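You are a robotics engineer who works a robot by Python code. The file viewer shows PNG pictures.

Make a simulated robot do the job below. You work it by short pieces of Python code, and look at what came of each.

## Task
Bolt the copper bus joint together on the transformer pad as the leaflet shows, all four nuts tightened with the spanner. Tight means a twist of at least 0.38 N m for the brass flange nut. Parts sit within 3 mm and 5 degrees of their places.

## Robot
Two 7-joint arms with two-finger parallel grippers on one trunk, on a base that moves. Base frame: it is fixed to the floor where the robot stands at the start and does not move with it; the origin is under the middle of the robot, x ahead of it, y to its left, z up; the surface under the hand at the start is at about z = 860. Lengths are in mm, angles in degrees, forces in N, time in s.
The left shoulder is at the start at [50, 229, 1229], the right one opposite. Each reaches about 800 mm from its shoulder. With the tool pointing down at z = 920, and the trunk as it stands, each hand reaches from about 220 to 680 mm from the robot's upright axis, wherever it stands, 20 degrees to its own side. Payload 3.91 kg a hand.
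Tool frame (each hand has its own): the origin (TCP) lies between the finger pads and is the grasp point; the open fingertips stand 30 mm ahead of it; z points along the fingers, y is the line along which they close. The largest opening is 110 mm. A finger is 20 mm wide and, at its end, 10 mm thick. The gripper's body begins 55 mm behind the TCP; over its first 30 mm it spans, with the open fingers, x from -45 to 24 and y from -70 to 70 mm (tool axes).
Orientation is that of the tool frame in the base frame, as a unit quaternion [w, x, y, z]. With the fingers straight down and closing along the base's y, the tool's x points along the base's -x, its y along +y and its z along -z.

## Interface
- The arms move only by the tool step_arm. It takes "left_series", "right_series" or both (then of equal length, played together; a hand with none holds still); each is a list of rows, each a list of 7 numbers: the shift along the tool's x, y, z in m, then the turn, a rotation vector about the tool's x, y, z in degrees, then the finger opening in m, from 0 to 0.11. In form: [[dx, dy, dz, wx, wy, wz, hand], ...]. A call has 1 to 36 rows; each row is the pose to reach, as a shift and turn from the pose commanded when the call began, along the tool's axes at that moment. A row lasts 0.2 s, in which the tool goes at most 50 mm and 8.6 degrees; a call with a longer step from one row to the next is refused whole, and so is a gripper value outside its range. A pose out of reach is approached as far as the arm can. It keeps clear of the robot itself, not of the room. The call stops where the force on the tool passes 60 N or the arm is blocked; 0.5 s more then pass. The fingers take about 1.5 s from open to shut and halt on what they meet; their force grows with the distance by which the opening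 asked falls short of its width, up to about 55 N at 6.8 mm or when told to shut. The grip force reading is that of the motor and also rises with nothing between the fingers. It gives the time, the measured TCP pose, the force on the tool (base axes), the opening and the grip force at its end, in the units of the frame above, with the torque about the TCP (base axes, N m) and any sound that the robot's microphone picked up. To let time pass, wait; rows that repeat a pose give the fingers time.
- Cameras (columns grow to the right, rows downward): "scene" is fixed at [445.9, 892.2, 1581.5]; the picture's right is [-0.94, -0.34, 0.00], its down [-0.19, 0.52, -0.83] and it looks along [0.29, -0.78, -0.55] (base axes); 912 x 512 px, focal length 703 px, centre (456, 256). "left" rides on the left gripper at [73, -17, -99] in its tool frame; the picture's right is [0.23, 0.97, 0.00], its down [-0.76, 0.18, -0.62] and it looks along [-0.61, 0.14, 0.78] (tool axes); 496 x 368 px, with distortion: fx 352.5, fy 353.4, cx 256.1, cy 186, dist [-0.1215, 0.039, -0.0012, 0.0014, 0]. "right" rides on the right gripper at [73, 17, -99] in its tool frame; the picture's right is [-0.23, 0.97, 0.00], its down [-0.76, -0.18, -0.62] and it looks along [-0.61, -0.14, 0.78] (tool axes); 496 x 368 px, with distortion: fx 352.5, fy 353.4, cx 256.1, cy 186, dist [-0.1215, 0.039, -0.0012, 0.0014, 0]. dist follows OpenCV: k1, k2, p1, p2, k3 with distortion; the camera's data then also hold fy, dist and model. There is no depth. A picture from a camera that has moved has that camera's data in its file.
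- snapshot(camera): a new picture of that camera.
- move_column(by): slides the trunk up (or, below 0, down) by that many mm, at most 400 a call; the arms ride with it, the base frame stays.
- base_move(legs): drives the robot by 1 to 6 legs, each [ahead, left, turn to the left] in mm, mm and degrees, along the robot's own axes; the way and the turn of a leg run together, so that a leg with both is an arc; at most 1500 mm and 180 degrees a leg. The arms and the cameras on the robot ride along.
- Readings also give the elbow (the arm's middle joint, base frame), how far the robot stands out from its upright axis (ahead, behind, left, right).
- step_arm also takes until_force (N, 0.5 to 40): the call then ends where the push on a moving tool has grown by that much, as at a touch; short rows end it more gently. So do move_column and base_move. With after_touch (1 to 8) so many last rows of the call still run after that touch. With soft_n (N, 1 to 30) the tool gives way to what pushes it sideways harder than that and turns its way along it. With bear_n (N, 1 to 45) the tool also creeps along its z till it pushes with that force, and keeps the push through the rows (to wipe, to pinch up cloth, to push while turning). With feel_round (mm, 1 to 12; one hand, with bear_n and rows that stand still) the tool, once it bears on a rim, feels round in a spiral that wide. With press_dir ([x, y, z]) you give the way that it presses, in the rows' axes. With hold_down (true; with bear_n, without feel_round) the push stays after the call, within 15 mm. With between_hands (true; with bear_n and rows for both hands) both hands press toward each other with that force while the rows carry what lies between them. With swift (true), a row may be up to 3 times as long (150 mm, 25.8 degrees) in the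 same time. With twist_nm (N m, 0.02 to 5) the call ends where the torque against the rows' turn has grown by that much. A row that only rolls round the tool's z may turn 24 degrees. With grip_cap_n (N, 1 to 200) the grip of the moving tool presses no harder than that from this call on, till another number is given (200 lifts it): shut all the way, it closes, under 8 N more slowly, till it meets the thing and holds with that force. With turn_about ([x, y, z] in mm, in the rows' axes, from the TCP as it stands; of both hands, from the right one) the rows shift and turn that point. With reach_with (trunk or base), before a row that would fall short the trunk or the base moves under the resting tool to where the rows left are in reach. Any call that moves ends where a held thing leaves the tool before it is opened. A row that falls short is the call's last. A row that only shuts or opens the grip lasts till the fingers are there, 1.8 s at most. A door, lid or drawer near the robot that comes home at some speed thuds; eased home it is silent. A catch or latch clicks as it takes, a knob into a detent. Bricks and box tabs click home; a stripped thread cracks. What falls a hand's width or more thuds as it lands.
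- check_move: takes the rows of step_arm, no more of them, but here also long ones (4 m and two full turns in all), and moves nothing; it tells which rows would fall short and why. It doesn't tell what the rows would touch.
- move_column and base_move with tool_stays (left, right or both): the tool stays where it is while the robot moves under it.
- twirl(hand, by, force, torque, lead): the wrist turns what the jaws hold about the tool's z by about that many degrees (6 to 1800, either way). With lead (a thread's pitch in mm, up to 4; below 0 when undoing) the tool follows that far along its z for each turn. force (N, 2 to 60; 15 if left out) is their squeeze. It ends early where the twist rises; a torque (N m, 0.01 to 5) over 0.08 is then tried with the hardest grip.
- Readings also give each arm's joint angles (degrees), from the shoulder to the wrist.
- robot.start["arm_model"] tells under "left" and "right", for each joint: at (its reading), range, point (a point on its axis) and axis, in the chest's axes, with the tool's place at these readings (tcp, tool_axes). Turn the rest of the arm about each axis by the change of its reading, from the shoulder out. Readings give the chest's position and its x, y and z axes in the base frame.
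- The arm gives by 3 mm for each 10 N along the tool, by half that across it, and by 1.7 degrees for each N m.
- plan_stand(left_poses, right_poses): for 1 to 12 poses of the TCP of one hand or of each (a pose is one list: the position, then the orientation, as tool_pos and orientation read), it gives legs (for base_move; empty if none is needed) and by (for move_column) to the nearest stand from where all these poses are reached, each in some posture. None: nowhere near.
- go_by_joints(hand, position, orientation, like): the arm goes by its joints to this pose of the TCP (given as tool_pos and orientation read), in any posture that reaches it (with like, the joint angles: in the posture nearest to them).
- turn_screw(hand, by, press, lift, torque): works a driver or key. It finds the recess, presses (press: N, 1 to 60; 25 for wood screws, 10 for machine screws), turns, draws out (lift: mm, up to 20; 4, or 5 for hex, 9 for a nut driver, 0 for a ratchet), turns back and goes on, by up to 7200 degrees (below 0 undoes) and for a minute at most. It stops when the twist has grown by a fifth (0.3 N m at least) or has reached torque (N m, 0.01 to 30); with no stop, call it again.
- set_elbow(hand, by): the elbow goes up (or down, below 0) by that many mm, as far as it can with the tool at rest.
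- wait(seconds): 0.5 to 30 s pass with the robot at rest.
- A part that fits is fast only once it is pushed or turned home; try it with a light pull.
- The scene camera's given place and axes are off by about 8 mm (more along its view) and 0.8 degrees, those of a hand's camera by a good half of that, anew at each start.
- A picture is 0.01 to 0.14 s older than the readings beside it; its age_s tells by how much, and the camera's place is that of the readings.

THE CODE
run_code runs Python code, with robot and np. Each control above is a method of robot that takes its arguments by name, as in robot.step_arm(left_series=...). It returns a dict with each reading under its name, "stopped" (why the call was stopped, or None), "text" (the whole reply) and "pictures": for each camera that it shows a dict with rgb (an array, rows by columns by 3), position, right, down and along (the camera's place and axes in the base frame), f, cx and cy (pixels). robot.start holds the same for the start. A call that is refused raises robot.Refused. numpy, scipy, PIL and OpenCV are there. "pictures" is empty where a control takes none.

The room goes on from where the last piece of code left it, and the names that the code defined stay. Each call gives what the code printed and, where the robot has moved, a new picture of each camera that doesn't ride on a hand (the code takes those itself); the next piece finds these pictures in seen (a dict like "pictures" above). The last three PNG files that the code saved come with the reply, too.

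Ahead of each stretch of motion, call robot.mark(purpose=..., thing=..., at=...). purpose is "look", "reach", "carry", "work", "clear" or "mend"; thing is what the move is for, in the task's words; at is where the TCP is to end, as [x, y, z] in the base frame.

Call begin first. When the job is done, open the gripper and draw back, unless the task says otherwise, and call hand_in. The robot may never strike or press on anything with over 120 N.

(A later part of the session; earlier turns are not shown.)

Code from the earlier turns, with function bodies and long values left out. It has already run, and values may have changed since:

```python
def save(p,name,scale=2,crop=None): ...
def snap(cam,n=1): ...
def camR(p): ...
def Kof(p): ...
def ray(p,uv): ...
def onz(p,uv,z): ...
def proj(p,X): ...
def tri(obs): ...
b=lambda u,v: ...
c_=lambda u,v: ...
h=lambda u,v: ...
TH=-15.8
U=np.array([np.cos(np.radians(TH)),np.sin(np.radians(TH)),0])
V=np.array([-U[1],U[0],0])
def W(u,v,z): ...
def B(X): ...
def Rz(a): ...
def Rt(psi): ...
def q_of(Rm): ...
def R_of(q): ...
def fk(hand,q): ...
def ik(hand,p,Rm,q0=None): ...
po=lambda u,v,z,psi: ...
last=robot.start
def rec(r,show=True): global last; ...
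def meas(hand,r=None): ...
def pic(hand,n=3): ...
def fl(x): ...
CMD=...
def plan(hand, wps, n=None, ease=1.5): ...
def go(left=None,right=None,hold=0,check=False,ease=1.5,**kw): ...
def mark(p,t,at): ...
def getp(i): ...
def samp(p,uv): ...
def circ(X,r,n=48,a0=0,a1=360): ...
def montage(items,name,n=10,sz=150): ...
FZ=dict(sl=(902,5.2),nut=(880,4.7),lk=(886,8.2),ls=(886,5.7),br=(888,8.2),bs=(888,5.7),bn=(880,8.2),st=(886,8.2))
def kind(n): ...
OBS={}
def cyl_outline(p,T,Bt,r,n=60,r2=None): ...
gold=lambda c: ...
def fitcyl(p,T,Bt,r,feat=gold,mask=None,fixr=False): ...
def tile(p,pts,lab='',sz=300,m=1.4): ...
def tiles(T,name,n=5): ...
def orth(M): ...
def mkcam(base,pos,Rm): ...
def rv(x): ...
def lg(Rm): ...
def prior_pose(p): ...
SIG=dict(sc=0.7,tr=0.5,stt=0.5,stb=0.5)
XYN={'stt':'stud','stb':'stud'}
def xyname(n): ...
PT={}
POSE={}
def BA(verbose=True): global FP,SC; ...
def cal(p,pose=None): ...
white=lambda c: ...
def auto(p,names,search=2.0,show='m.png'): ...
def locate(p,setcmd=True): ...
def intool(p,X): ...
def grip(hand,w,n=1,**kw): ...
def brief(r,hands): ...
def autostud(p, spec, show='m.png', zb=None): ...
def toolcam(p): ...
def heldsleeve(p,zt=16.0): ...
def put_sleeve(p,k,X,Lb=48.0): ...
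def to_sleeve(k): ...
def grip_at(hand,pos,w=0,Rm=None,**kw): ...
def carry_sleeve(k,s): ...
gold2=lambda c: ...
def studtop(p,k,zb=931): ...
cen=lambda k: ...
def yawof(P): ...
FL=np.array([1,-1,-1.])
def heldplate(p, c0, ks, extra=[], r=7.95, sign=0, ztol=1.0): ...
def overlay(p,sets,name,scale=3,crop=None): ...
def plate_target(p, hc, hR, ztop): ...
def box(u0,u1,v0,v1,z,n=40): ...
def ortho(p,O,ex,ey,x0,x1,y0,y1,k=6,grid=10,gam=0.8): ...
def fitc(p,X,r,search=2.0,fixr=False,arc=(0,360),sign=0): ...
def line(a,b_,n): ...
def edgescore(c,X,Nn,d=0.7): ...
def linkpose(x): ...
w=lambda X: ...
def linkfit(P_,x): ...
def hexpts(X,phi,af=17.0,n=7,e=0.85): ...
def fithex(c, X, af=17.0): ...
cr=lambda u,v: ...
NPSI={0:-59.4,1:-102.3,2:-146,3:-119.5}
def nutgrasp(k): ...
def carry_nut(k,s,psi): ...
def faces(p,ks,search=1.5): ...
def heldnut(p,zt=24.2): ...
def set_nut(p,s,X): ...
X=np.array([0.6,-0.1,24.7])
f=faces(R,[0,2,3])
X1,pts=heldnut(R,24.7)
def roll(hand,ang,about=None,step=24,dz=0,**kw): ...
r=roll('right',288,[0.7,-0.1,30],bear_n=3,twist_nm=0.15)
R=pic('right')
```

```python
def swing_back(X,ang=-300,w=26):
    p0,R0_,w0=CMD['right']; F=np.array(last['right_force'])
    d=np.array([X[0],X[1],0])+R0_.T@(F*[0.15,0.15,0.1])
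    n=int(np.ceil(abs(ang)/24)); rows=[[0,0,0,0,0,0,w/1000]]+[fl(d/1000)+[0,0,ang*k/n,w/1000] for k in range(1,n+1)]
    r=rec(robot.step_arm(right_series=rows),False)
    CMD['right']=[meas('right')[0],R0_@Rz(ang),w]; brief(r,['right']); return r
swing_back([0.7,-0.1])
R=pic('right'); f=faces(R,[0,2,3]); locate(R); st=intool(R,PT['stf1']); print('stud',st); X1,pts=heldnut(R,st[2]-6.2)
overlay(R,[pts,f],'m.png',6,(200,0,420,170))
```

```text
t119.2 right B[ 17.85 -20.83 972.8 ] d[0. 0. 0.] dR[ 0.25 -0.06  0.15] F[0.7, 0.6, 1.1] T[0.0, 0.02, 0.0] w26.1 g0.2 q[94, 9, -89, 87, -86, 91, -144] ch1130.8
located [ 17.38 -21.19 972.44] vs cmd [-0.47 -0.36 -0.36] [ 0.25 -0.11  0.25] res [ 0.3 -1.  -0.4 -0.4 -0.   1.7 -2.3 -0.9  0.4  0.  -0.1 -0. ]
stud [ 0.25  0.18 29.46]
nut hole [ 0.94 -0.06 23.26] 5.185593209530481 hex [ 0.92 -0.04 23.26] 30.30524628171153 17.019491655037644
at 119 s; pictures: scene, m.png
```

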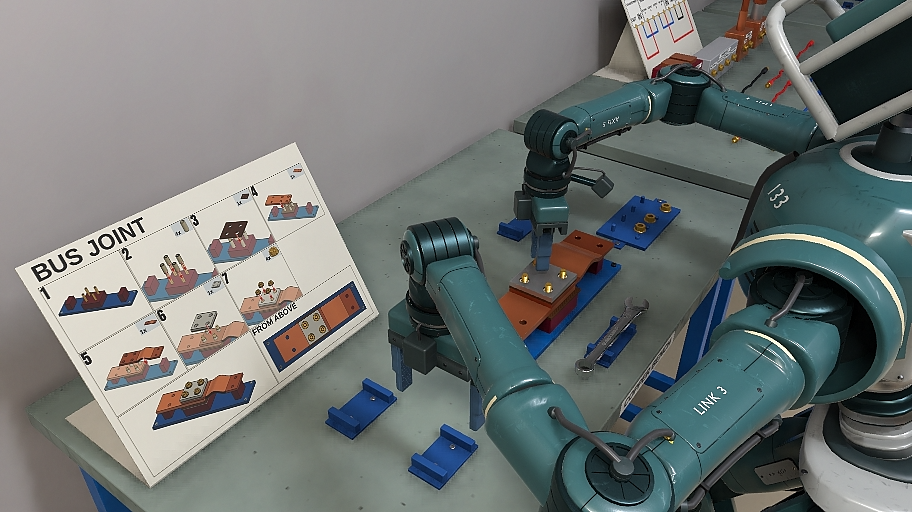

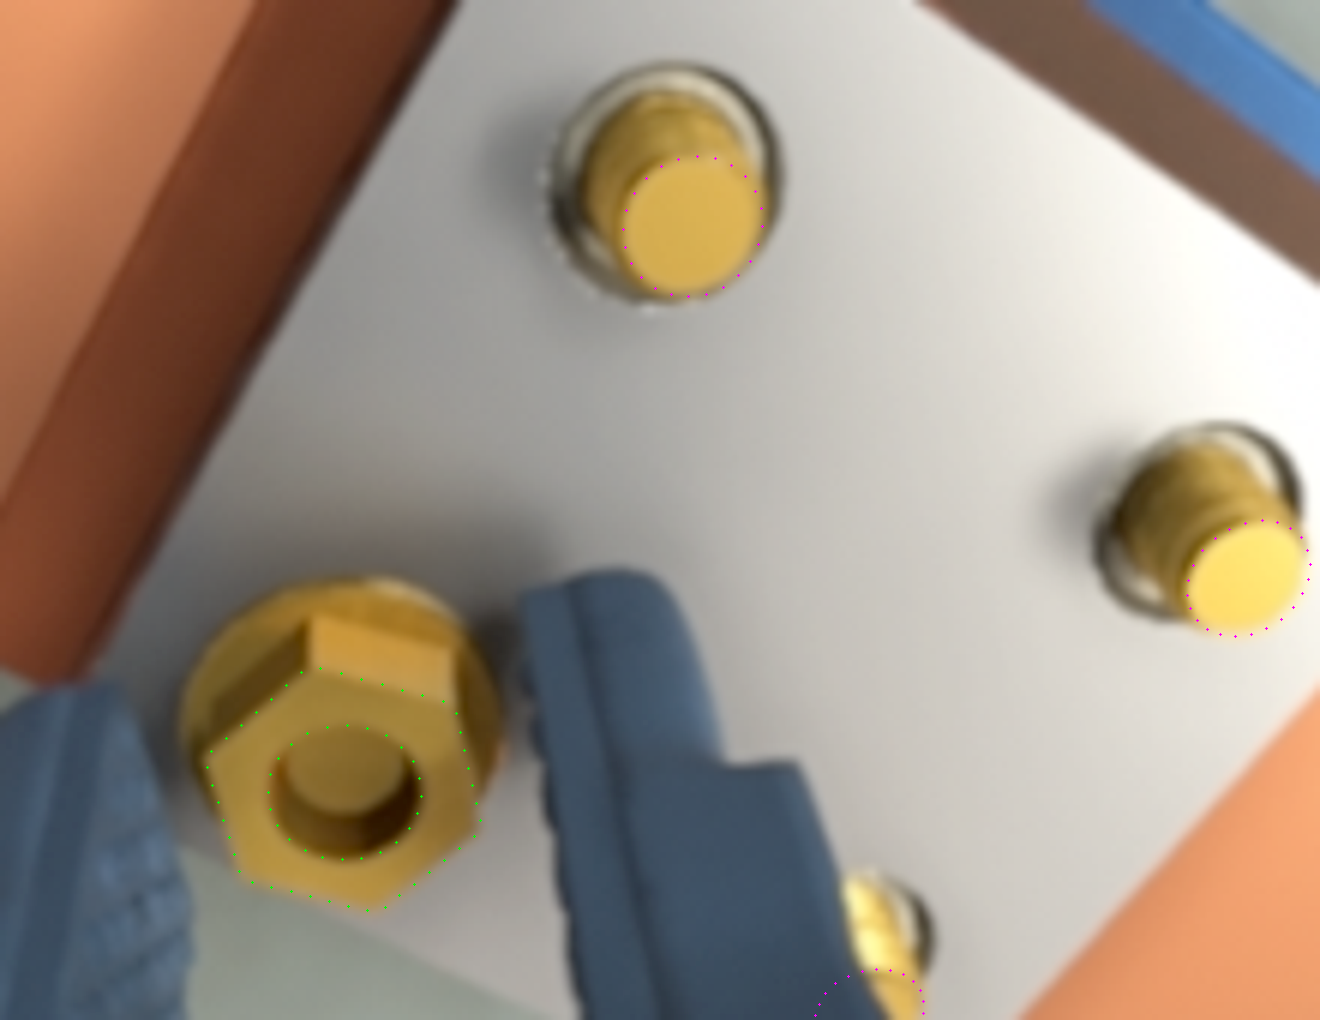

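```python
OBS.pop((R['id'],'stf3'))
mark('work','flange nut',CMD['right'][0]-[0,0,5])
def resync(hand):
    p,Rm=meas(hand); psi=np.degrees(np.arctan2(-Rm[1,0],-Rm[0,0]))-TH
    CMD[hand]=[p,Rt(psi),round(last[hand+'_width'])]; return psi
def twirl(by=1800):
    r=rec(robot.twirl(hand='right',by=by,force=15,torque=0.07,lead=1.5),False); print('psi',resync('right')); brief(r,['right']); return r
r=twirl(); print(r['text'][-700:])
R=pic('right'); save(R,'r.png',3,(50,0,450,250))
```

```text
psi -123.23518899761642
t163.4 right B[ 17.23 -21.21 969.  ] d[0. 0. 0.] dR[-0.27  0.39 -0.  ] F[-0.4, -0.4, -0.4] T[-0.03, 0.01, -0.01] w26.6 g0.0 q[92, 8, -87, 86, -88, 94, 21] ch1130.8
   >> the twist at the wrist rose to the torque asked for {'left_mean force': [-0.02, 0.6, -0.13], 'right_mean force': [-0.27, 0.25, -0.16], 'fingers rolled': 1113.0, 'strokes': 8}
 [458.7, 529.4, 1130.0]
right_tool_pos: [636.8, -42.1, 969.0]
right_orientation: [0.001, 0.937, 0.35, -0.004]
right_force: [-0.4, -0.4, -0.4]
right_mean force: [-0.27, 0.25, -0.16]
right_ft_torque: [-0.03, 0.01, -0.01]
right_width: 26.6
right_finger_force: 0.0
right_joint angles: [92.0, 8.5, -87.4, 86.5, -87.8, 93.5, 21.2]
right_elbow: [480.3, -297.9, 1140.2]
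trunk travel left (down, up): [-350.0, 153.0]
robot x, y, heading: [207.3, 47.7, -16.0]
stands out: [520.0, 295.0, 596.0, 309.0]
chest position: [205.2, 47.0, 1130.8]
chest axes: [[0.9614, -0.2753, 0.0], [0.2753, 0.9614, 0.0], [0.0, 0.0, 1.0]]
fingers rolled: 1113.0
strokes: 8
stopped: the twist at the wrist rose to the torque asked for
at 163 s; pictures: scene, r.png
```

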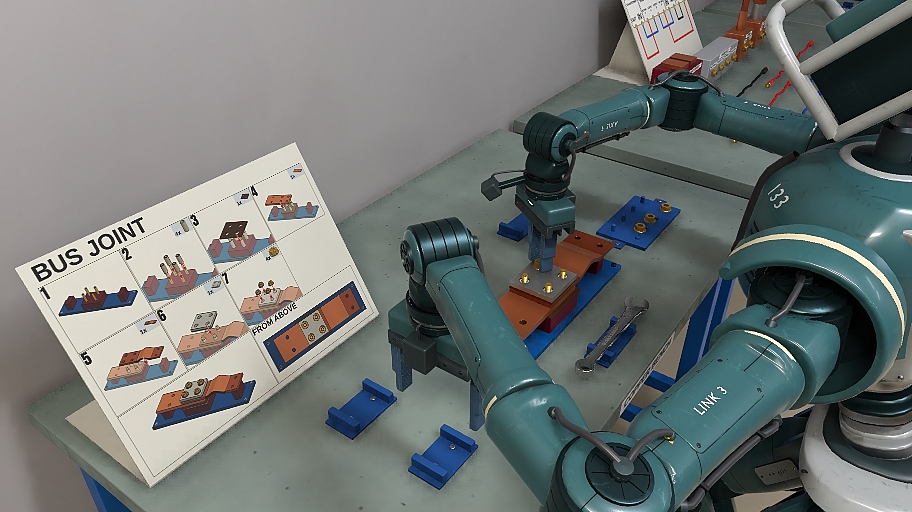

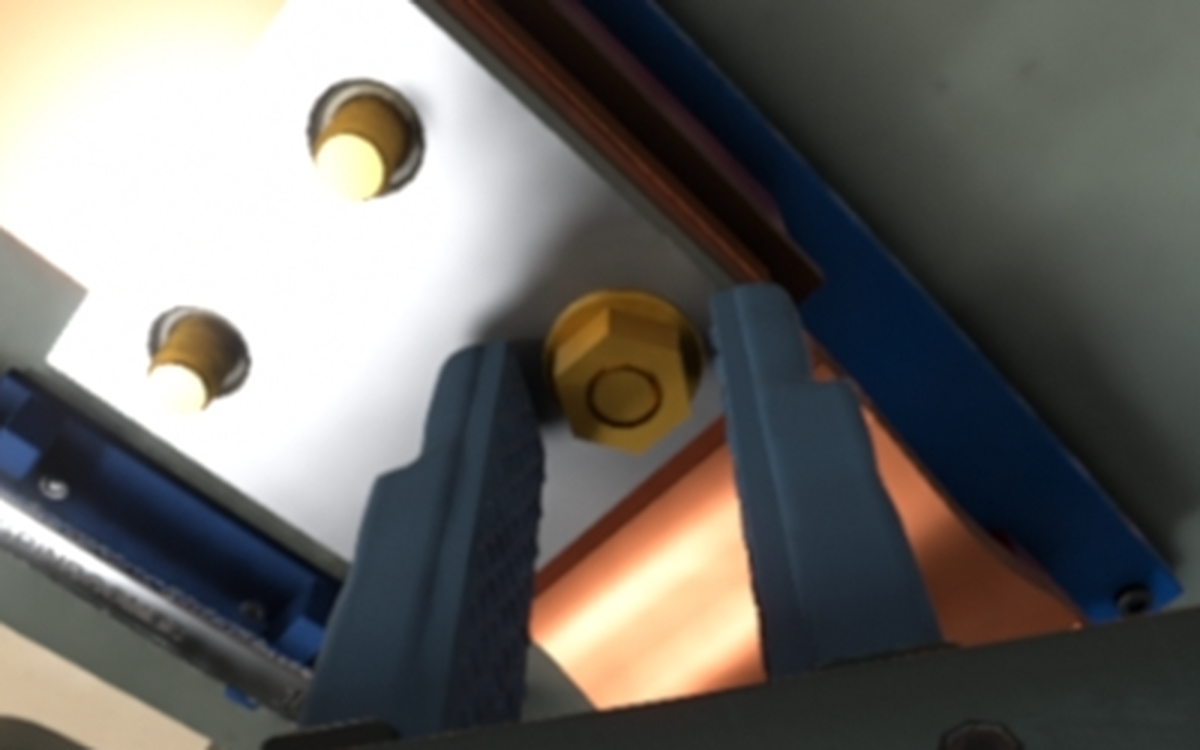

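```python
PH={}
def note_nut(p,s,others):
    f=faces(p,others); locate(p); c=cal(p); X,ph,af=fithex(c,PT[f'stf{s}']+[0,0,.3]); PH[s]=ph; print('nut',s,B(X)-B(PT[f'stf{s}']),ph,af)
    overlay(p,[proj(c,hexpts(X,ph,af)[0]),f],'m2.png',3.5,(50,0,450,250))
note_nut(R,1,[2,3])
def to_nut(k,names):
    p=CMD['right'][0].copy(); g=nutgrasp(k); ps=np.degrees(np.arctan2(-CMD['right'][1][1,0],-CMD['right'][1][0,0]))-TH
    if ps>75: ps-=360
    mark('reach','next flange nut',g)
    go(right=[(p+[0,0,25],None,27,20),(W(-25,-225,990),Rt(ps+(NPSI[k]-ps)*0.6),27),(g+[0,0,35],Rt(NPSI[k]),27),(g+[0,0,14],None,27,20),(g+[0,0,10],None,27,5)])
    R=pic('right'); auto(R,names,show=None); locate(R)
    go(right=[(g,None,27,5)],ease=1)
    R=pic('right'); auto(R,names,show=None); locate(R); print(intool(R,PT[f'nut{k}'])); save(R,'r.png',4,(150,40,370,220)); return R
R=to_nut(1,['nut1'])
```

```text
located [ 17.6  -20.78 968.33] vs cmd [ 0.38  0.43 -0.67] [-0.28  0.5   0.01] res [ 0.4  0.5 -0.5 -0.4 -0.3  0.8  0.3  0.1  0.   0.3]
nut 1 [0.33 0.06 0.3 ] 26.090342030200894 17.016005338459284
t166.3 right B[ -33.31 -331.81  914.5 ] d[-2.67  0.52  3.51] dR[-0.08  0.35  0.26] F[0.5, -0.6, -0.2] T[0.0, 0.04, -0.01] w26.6 g0.0 q[85, 66, -89, 119, -93, 88, -26] ch1128.9
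located [ -32.3  -332.07  914.44] vs cmd [-1.66  0.26  3.45] [-0.14  0.38  0.3 ] res [ 0.1 -0.   0.7 -0.4 -0.1 -0.  -0.1 -0. ]
t167.3 right B[ -30.24 -333.12  900.8 ] d[ 0.41 -0.8  -0.19] dR[-0.14  0.45  0.11] F[-0.1, 0.0, -0.5] T[-0.01, 0.0, -0.01] w26.6 g0.1 q[84, 66, -90, 118, -95, 87, -26] ch1128.9
located [ -29.96 -332.7   900.05] vs cmd [ 0.68 -0.38 -0.94] [-0.14  0.47  0.17] res [ 0.  -0.1  0.6  0.4 -0.4  0.  -0.  -0. ]
[ 0.36 -0.6  23.26]
at 167 s; pictures: scene, m2.png, r.png
```

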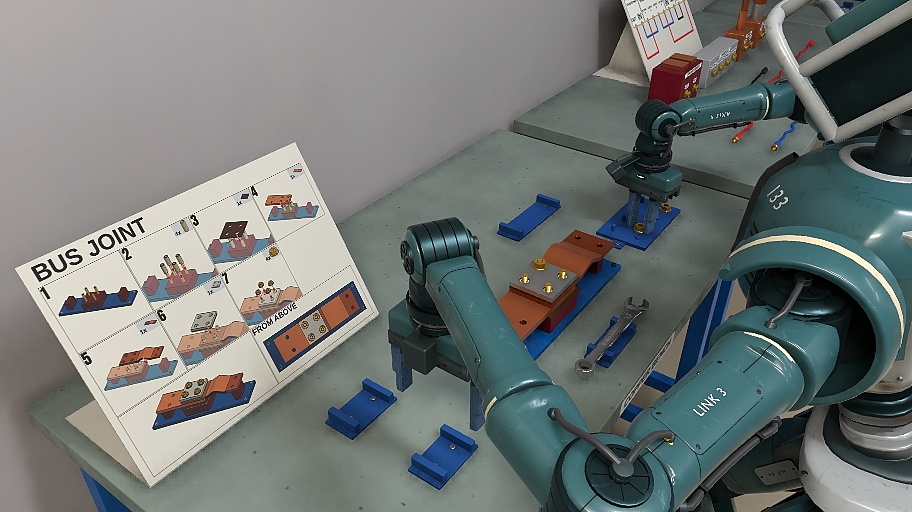

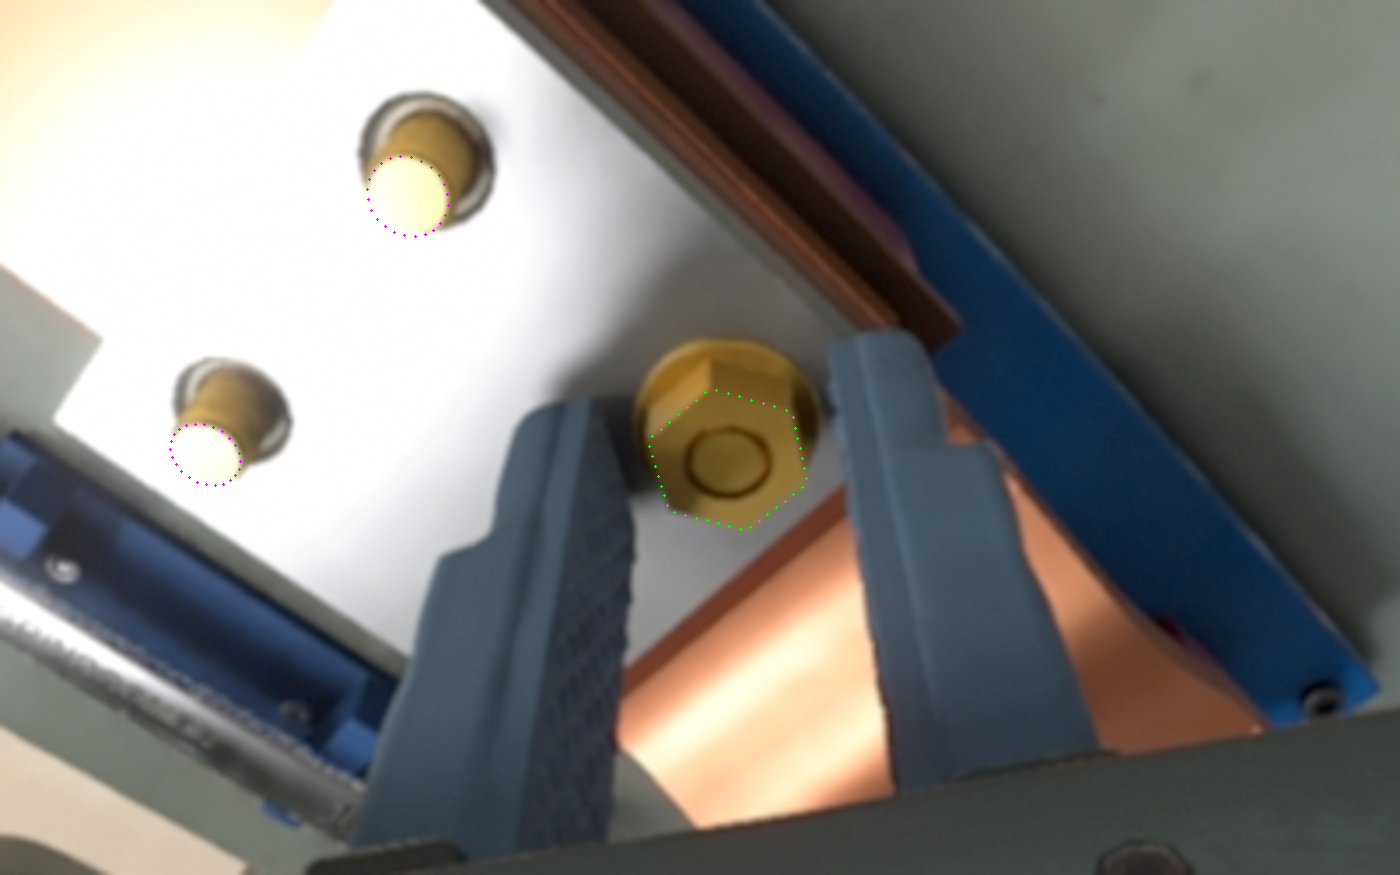

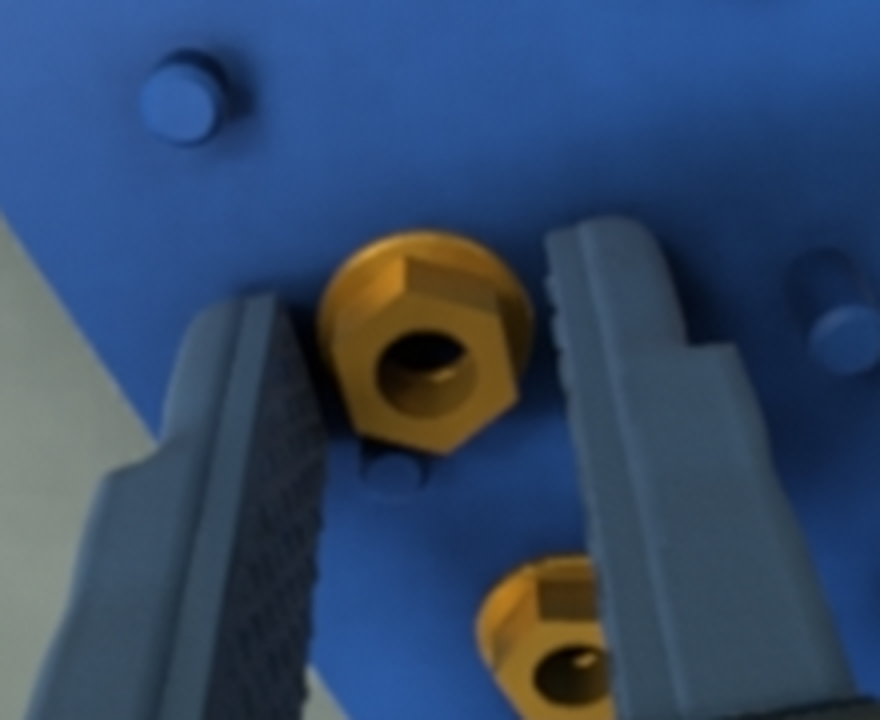

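```python
def nutgrasp(k): return PT[f'nut{k}']+[0,0,23.7]
def carry_nut(k,s,psi):
    r=grip_at('right',nutgrasp(k),0,Rt(NPSI[k]),grip_cap_n=25)
    if r['right_finger_force']<10: r=grip('right',0)
    assert 14<r['right_width']<18
    tg=PT[f'stf{s}']+[0,0,34+6]; p=CMD['right'][0]; ps=NPSI[k]
    mark('carry','flange nut',tg)
    go(right=[(p+[0,0,25],None,0,20),(W(-30,-235,995),Rt(ps+(psi-ps)*0.4),0),(tg+[0,0,8],Rt(psi),0),(tg,None,0,5)])
    return pic('right')
CMD['right'][1]=rv([-0.14,0.35,0.1])@CMD['right'][1]
R=carry_nut(1,2,42)
f=faces(R,[0]); locate(R); X,pts=heldnut(R); print('stud',intool(R,PT['stf2']))
overlay(R,[pts,f,proj(cal(R),circ(PT['stf2']-[0,0,10]+0.4*U+0.4*V,8))],'m.png',4,(50,0,420,250))
```

```text
t168.2 right B[ -30.27 -333.02  900.8 ] d[ 0.38 -0.7   0.31] dR[-0.14  0.45 -0.31] F[0.4, 0.3, -0.3] T[0.01, -0.02, 0.01] w16.4 g19.6 q[84, 66, -90, 118, -95, 87, -25] ch1128.9
t173.1 right B[-24.55  24.33 982.4 ] d[ 0.08 -0.87 -0.58] dR[-0.28  0.17 -0.18] F[0.2, -0.6, 0.2] T[0.02, 0.0, -0.01] w16.1 g21.3 q[91, 1, -84, 88, -89, 96, -135] ch1131.6
located [-24.74  24.2  982.08] vs cmd [-0.1  -1.01 -0.89] [-0.24  0.17 -0.19] res [ 0.  -0.2 -0.8  0.  -0.3  0.   0.1 -0.1]
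nut hole [-0.06 -0.26 24.2 ] 5.279073331464128 hex [-0.02 -0.24 24.2 ] 29.062862866087155 16.90330391072987
stud [-0.92  0.78 39.1 ]
at 173 s; pictures: scene, m.png
```

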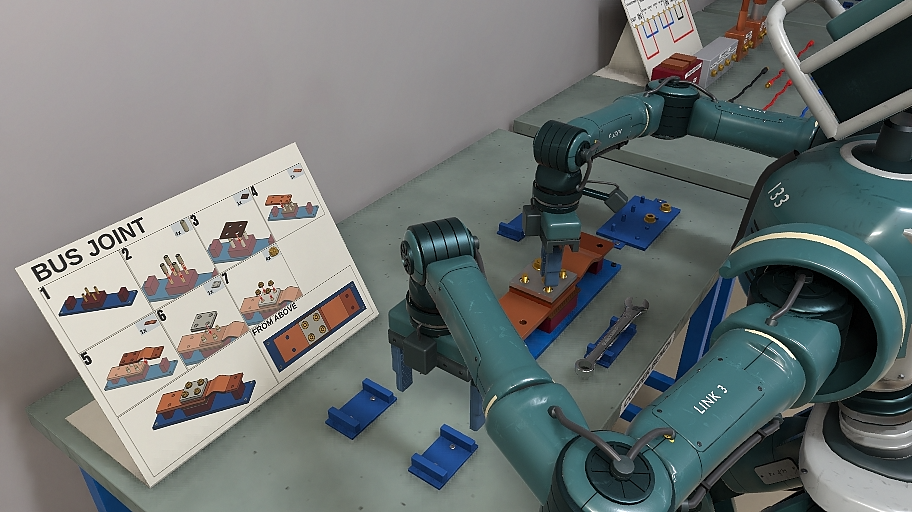

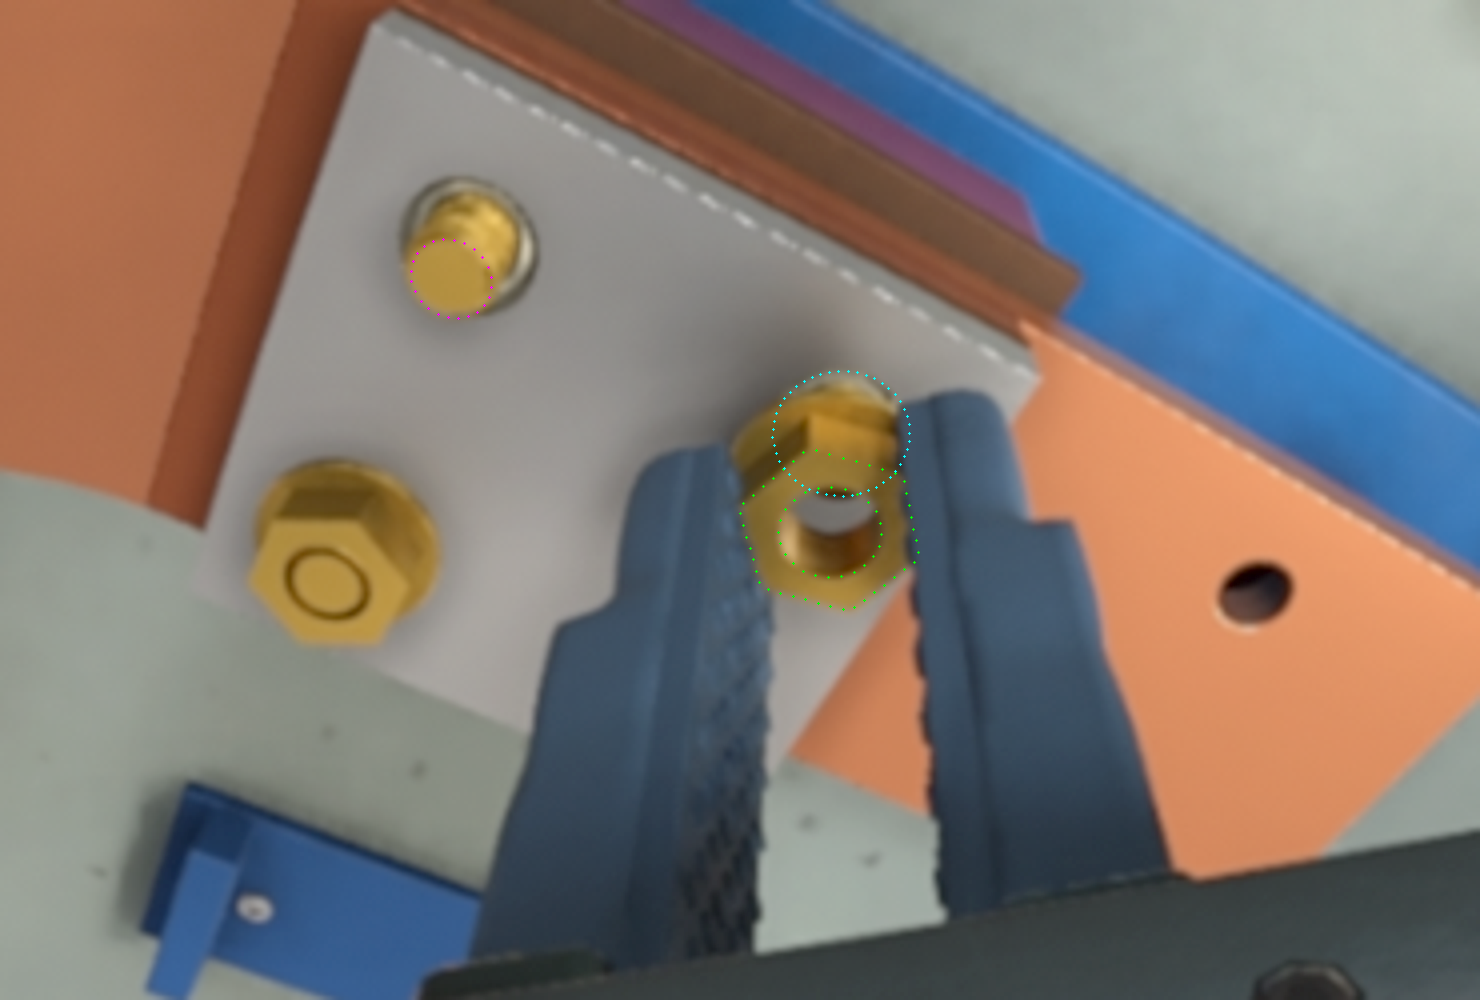

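```python
XYN['ntp']='stud'; FZ['ntp']=(943.2,5); SIG['ntp']=0.3
for k in range(4): PT[f'ntp{k}']=PT[f'stf{k}']+[0,0,.2]
def nuttops(p,ks):
    c=cal(p); pts=[]
    for k in ks:
        X0=PT[f'ntp{k}']; gs=np.arange(-2,2.1,.4)
        X0=max((X0+[a,b_,0] for a in gs for b_ in gs),key=lambda X:edgescore(c,*hexpts(X,PH[k]),1.0))
        X,ph,af=fithex(c,X0); OBS[p['id'],f'ntp{k}']=proj(c,X); pts.append(proj(c,hexpts(X,ph,af)[0])); print('nut',k,'phi',round(ph,1),'was',round(PH[k],1),'af',round(af,2))
    return np.concatenate(pts)
nuttops(R,[1]); locate(R); print('stud',intool(R,PT['stf2']))
X=np.array([-0.1,-0.2,24.2]); top=set_nut(R,2,X)
R=pic('right'); f=faces(R,[0]); n=nuttops(R,[1]); locate(R); st=intool(R,PT['stf2']); print('stud',st); X1,pts=heldnut(R)
overlay(R,[pts,f,n],'m.png',4,(50,0,420,250))
assert st[2]<32.8 and np.abs(st[:2]-X[:2]).max()<0.9
mark('work','flange nut',CMD['right'][0]-[0,0,1.2])
r=roll('right',288,[X[0],X[1],30],bear_n=3,twist_nm=0.15)
assert not r['stopped']
swing_back(X)
R=pic('right'); f=faces(R,[0]); n=nuttops(R,[1]); locate(R); st=intool(R,PT['stf2']); print('stud',st); X1,pts=heldnut(R,st[2]-5)
overlay(R,[pts,f,n],'m2.png',4,(50,0,420,250))
```

```text
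nut 1 phi 26.4 was 26.1 af 17.08
located [-24.77  24.37 982.16] vs cmd [-0.13 -0.84 -0.82] [-0.24  0.16 -0.16] res [-0.9 -0.8  0.9  0.5 -0.7  0.3 -0.2  0.   0.   0.3]
stud [-0.83  0.63 39.17]
t174.8 right B[-24.87  25.8  975.  ] d[-0.08  0.36  1.32] dR[-0.14  0.09 -0.18] F[0.8, 0.6, 1.0] T[-0.01, 0.01, 0.03] w16.1 g20.5 q[91, 2, -85, 88, -90, 96, -135] ch1131.6
nut 1 phi 27.2 was 26.1 af 17.08
located [-24.97  24.92 974.64] vs cmd [-0.18 -0.53  0.96] [-0.2   0.14 -0.18] res [-1.4 -0.4  0.8  0.1 -0.6 -1.7 -0.2 -0.1  0.1  0.3]
stud [-0.55  0.05 31.66]
nut hole [-0.09 -0.14 24.2 ] 5.16373865984006 hex [-0.01 -0.23 24.2 ] 28.969982916464172 16.91421587865359
t178.1 right B[-25.1   25.53 972.1 ] d[-0.19  0.87 -2.54] dR[ 0.06  0.25 -0.17] F[-0.6, 2.0, 2.4] T[0.14, 0.07, 0.01] w16.1 g20.9 q[92, 2, -87, 88, -88, 93, 153] ch1131.6
t181.6 right B[-24.3   27.11 970.7 ] d[0. 0. 0.] dR[-0.11 -0.04  0.34] F[0.5, 0.1, -0.5] T[0.02, 0.02, 0.02] w26.4 g0.0 q[91, 2, -86, 88, -89, 94, -148] ch1131.6
nut 1 phi 26.2 was 26.1 af 17.0
located [-24.76  25.59 971.17] vs cmd [-0.46 -1.51  0.47] [-0.13  0.03  0.34] res [ 0.3 -0.9 -0.4  0.6 -1.2 -1.4  0.5 -0.2 -0.1 -0.1]
stud [ 0.2  -0.28 28.19]
nut hole [ 0.44 -0.04 23.19] 5.170482183786341 hex [ 0.49 -0.07 23.19] 29.588923921009314 17.10933244077523
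at 182 s; pictures: scene, m.png, m2.png
```

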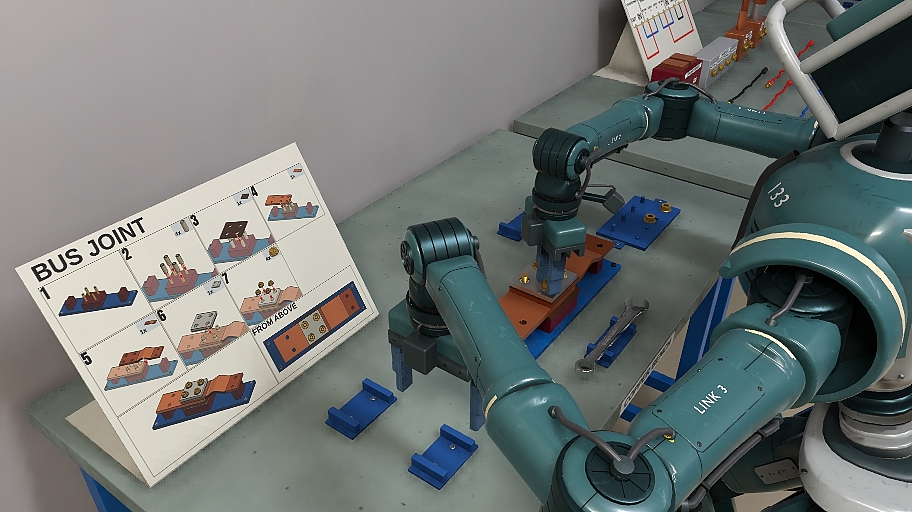

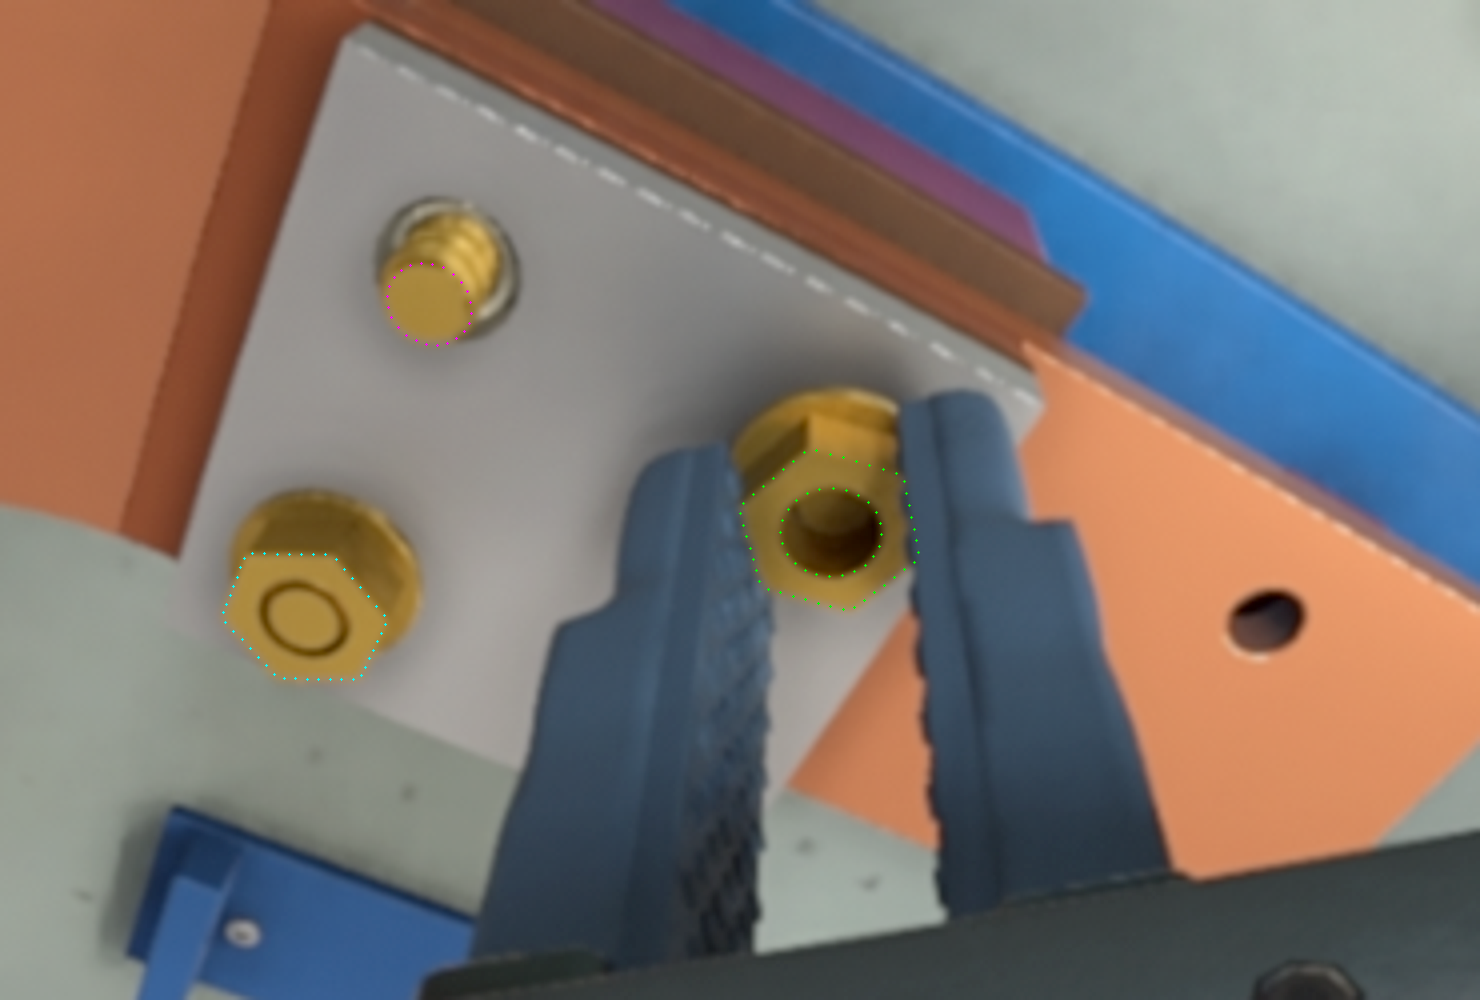

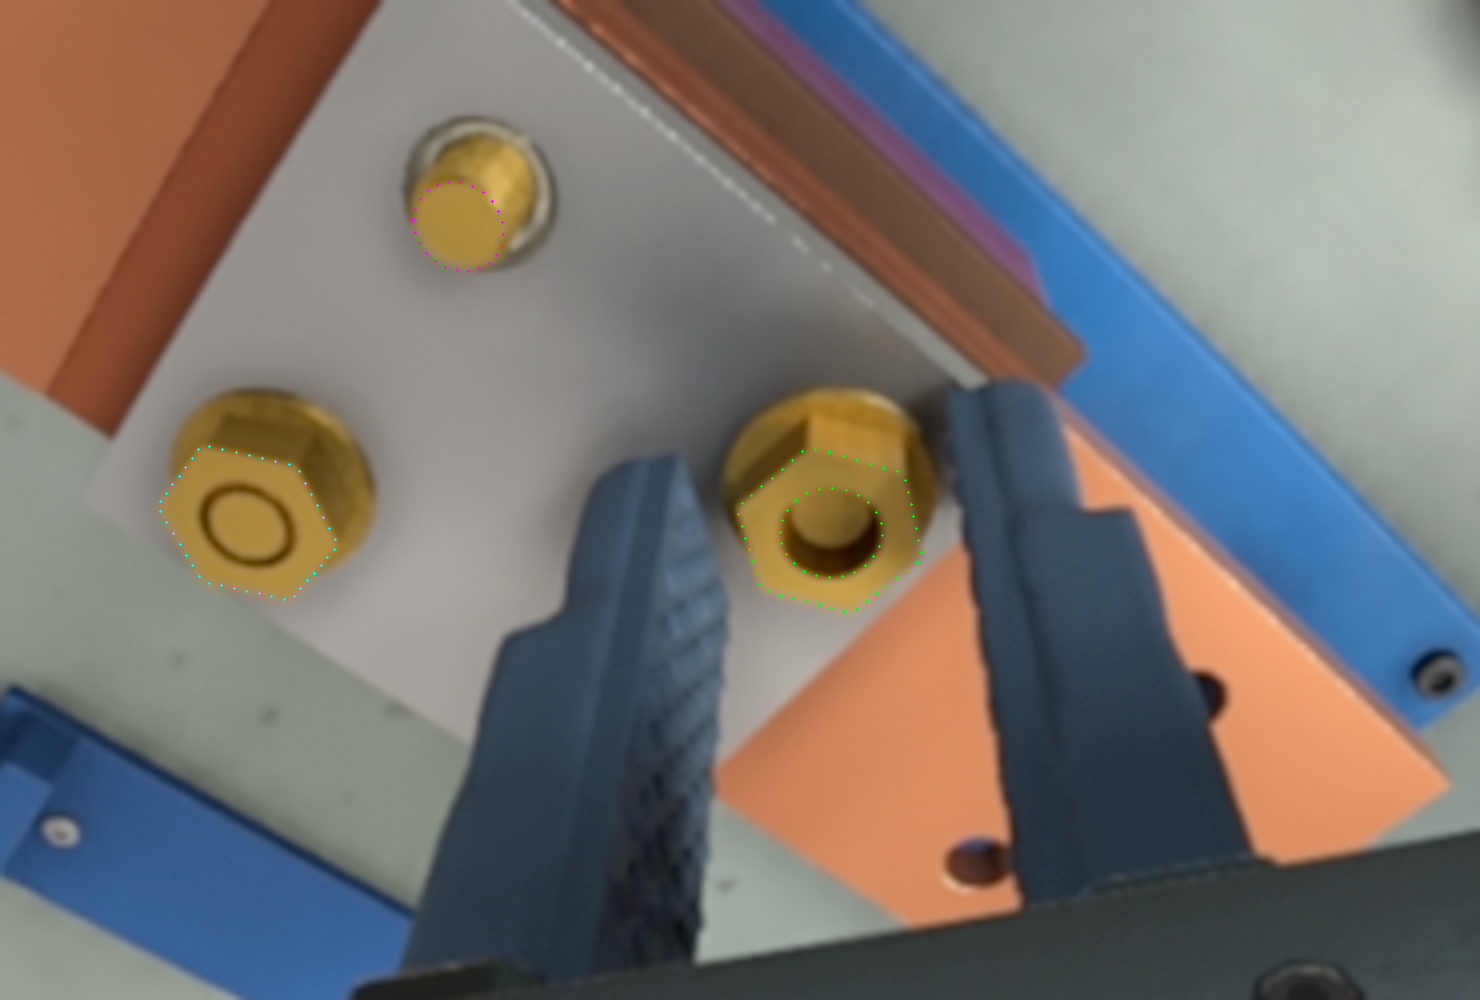

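```python
mark('work','flange nut',CMD['right'][0]-[0,0,5])
r=twirl()
R=pic('right'); save(R,'r.png',3,(50,0,450,250))
```

```text
psi -102.76147618547033
t224.9 right B[-25.2   24.78 967.5 ] d[0. 0. 0.] dR[-0.82  0.71 -0.  ] F[0.3, 0.1, 0.5] T[-0.01, -0.03, 0.0] w26.6 g0.0 q[92, 1, -88, 88, -87, 93, 9] ch1131.6
   >> the twist at the wrist rose to the torque asked for {'left_mean force': [0.15, 0.13, -0.06], 'right_mean force': [0.3, -0.03, 0.11], 'fingers rolled': 1113.0, 'strokes': 8}
at 225 s; pictures: scene, r.png
```

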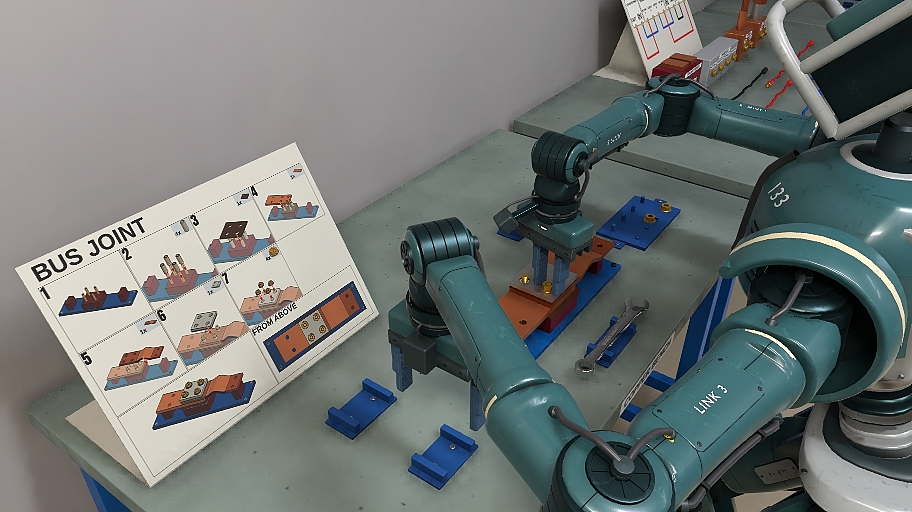

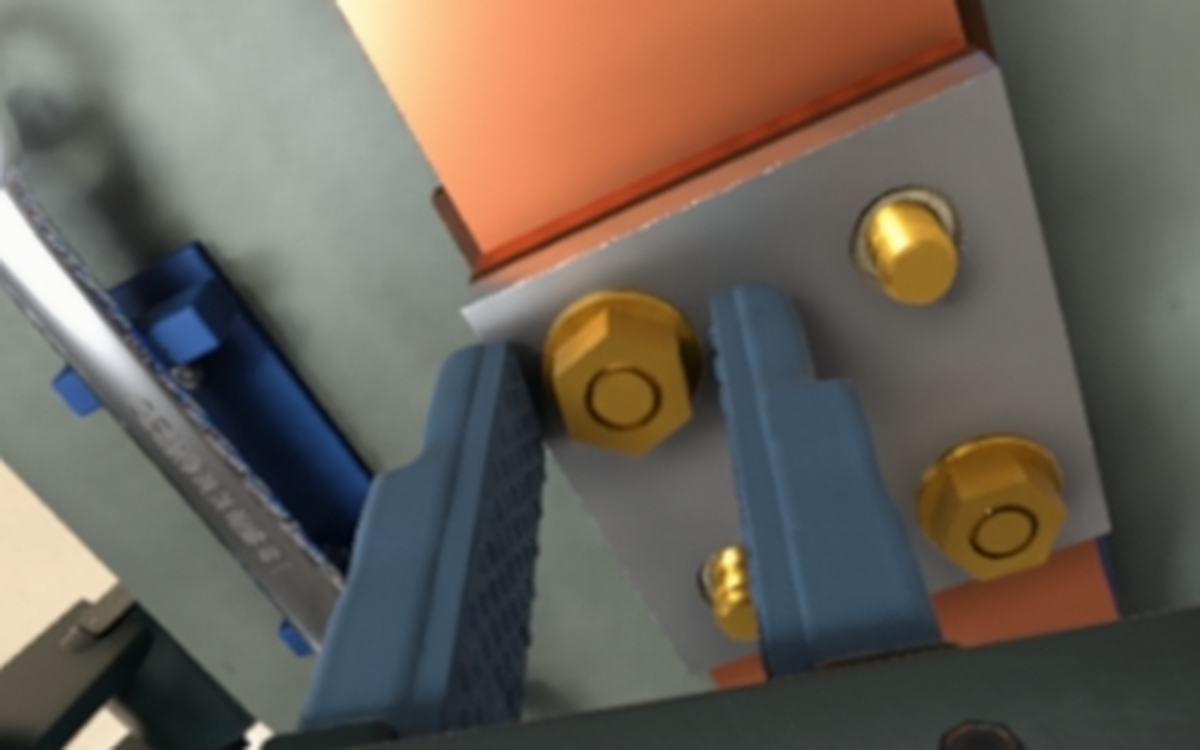

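```python
def resync(hand):
    p,Rm=meas(hand); psi=np.degrees(np.arctan2(-Rm[1,0],-Rm[0,0]))-TH
    CMD[hand]=[p,Rm,round(last[hand+'_width'])]; return psi
nuttops(R,[1]); note_nut(R,2,[3]); CMD['right'][1]=POSE[R['id']][1].copy()
R=to_nut(2,['nut2'])
```

```text
nut 1 phi 27.7 was 26.1 af 17.14
located [-24.67  25.19 967.11] vs cmd [ 0.53  0.41 -0.39] [-0.84  0.71  0.02] res [ 0.1 -0.6 -0.3  0.5 -0.3  0.6 -1.1  0.2  0.1  0.2]
nut 2 [-0.1  -0.09  0.3 ] 45.92680358205835 17.113884257716077
t228.0 right B[ -31.51 -378.58  910.7 ] d[ 0.65 -1.07  0.21] dR[-0.02  0.11 -0.14] F[0.6, 0.4, -0.4] T[0.01, -0.03, 0.0] w26.6 g0.1 q[84, 72, -89, 116, -94, 86, 10] ch1131.6
located [ -30.71 -378.54  909.56] vs cmd [ 1.45 -1.02 -0.93] [-0.05  0.09 -0.1 ] res [-0.  -0.2  1.   0.1 -0.5  0.  -0.1 -0. ]
t229.0 right B[ -32.36 -377.06  899.7 ] d[-0.2   0.46 -0.79] dR[-0.13  0.09 -0.14] F[0.5, 0.0, 0.6] T[-0.01, 0.0, -0.02] w26.6 g0.0 q[83, 72, -90, 116, -95, 85, 10] ch1131.6
located [ -33.29 -377.14  899.96] vs cmd [-1.14  0.38 -0.53] [-0.11  0.14 -0.08] res [-0.1  0.3 -2.4  0.2  1.   0.   0.1 -0. ]
[ 0.8   0.92 23.17]
at 229 s; pictures: scene, m2.png, r.png
```

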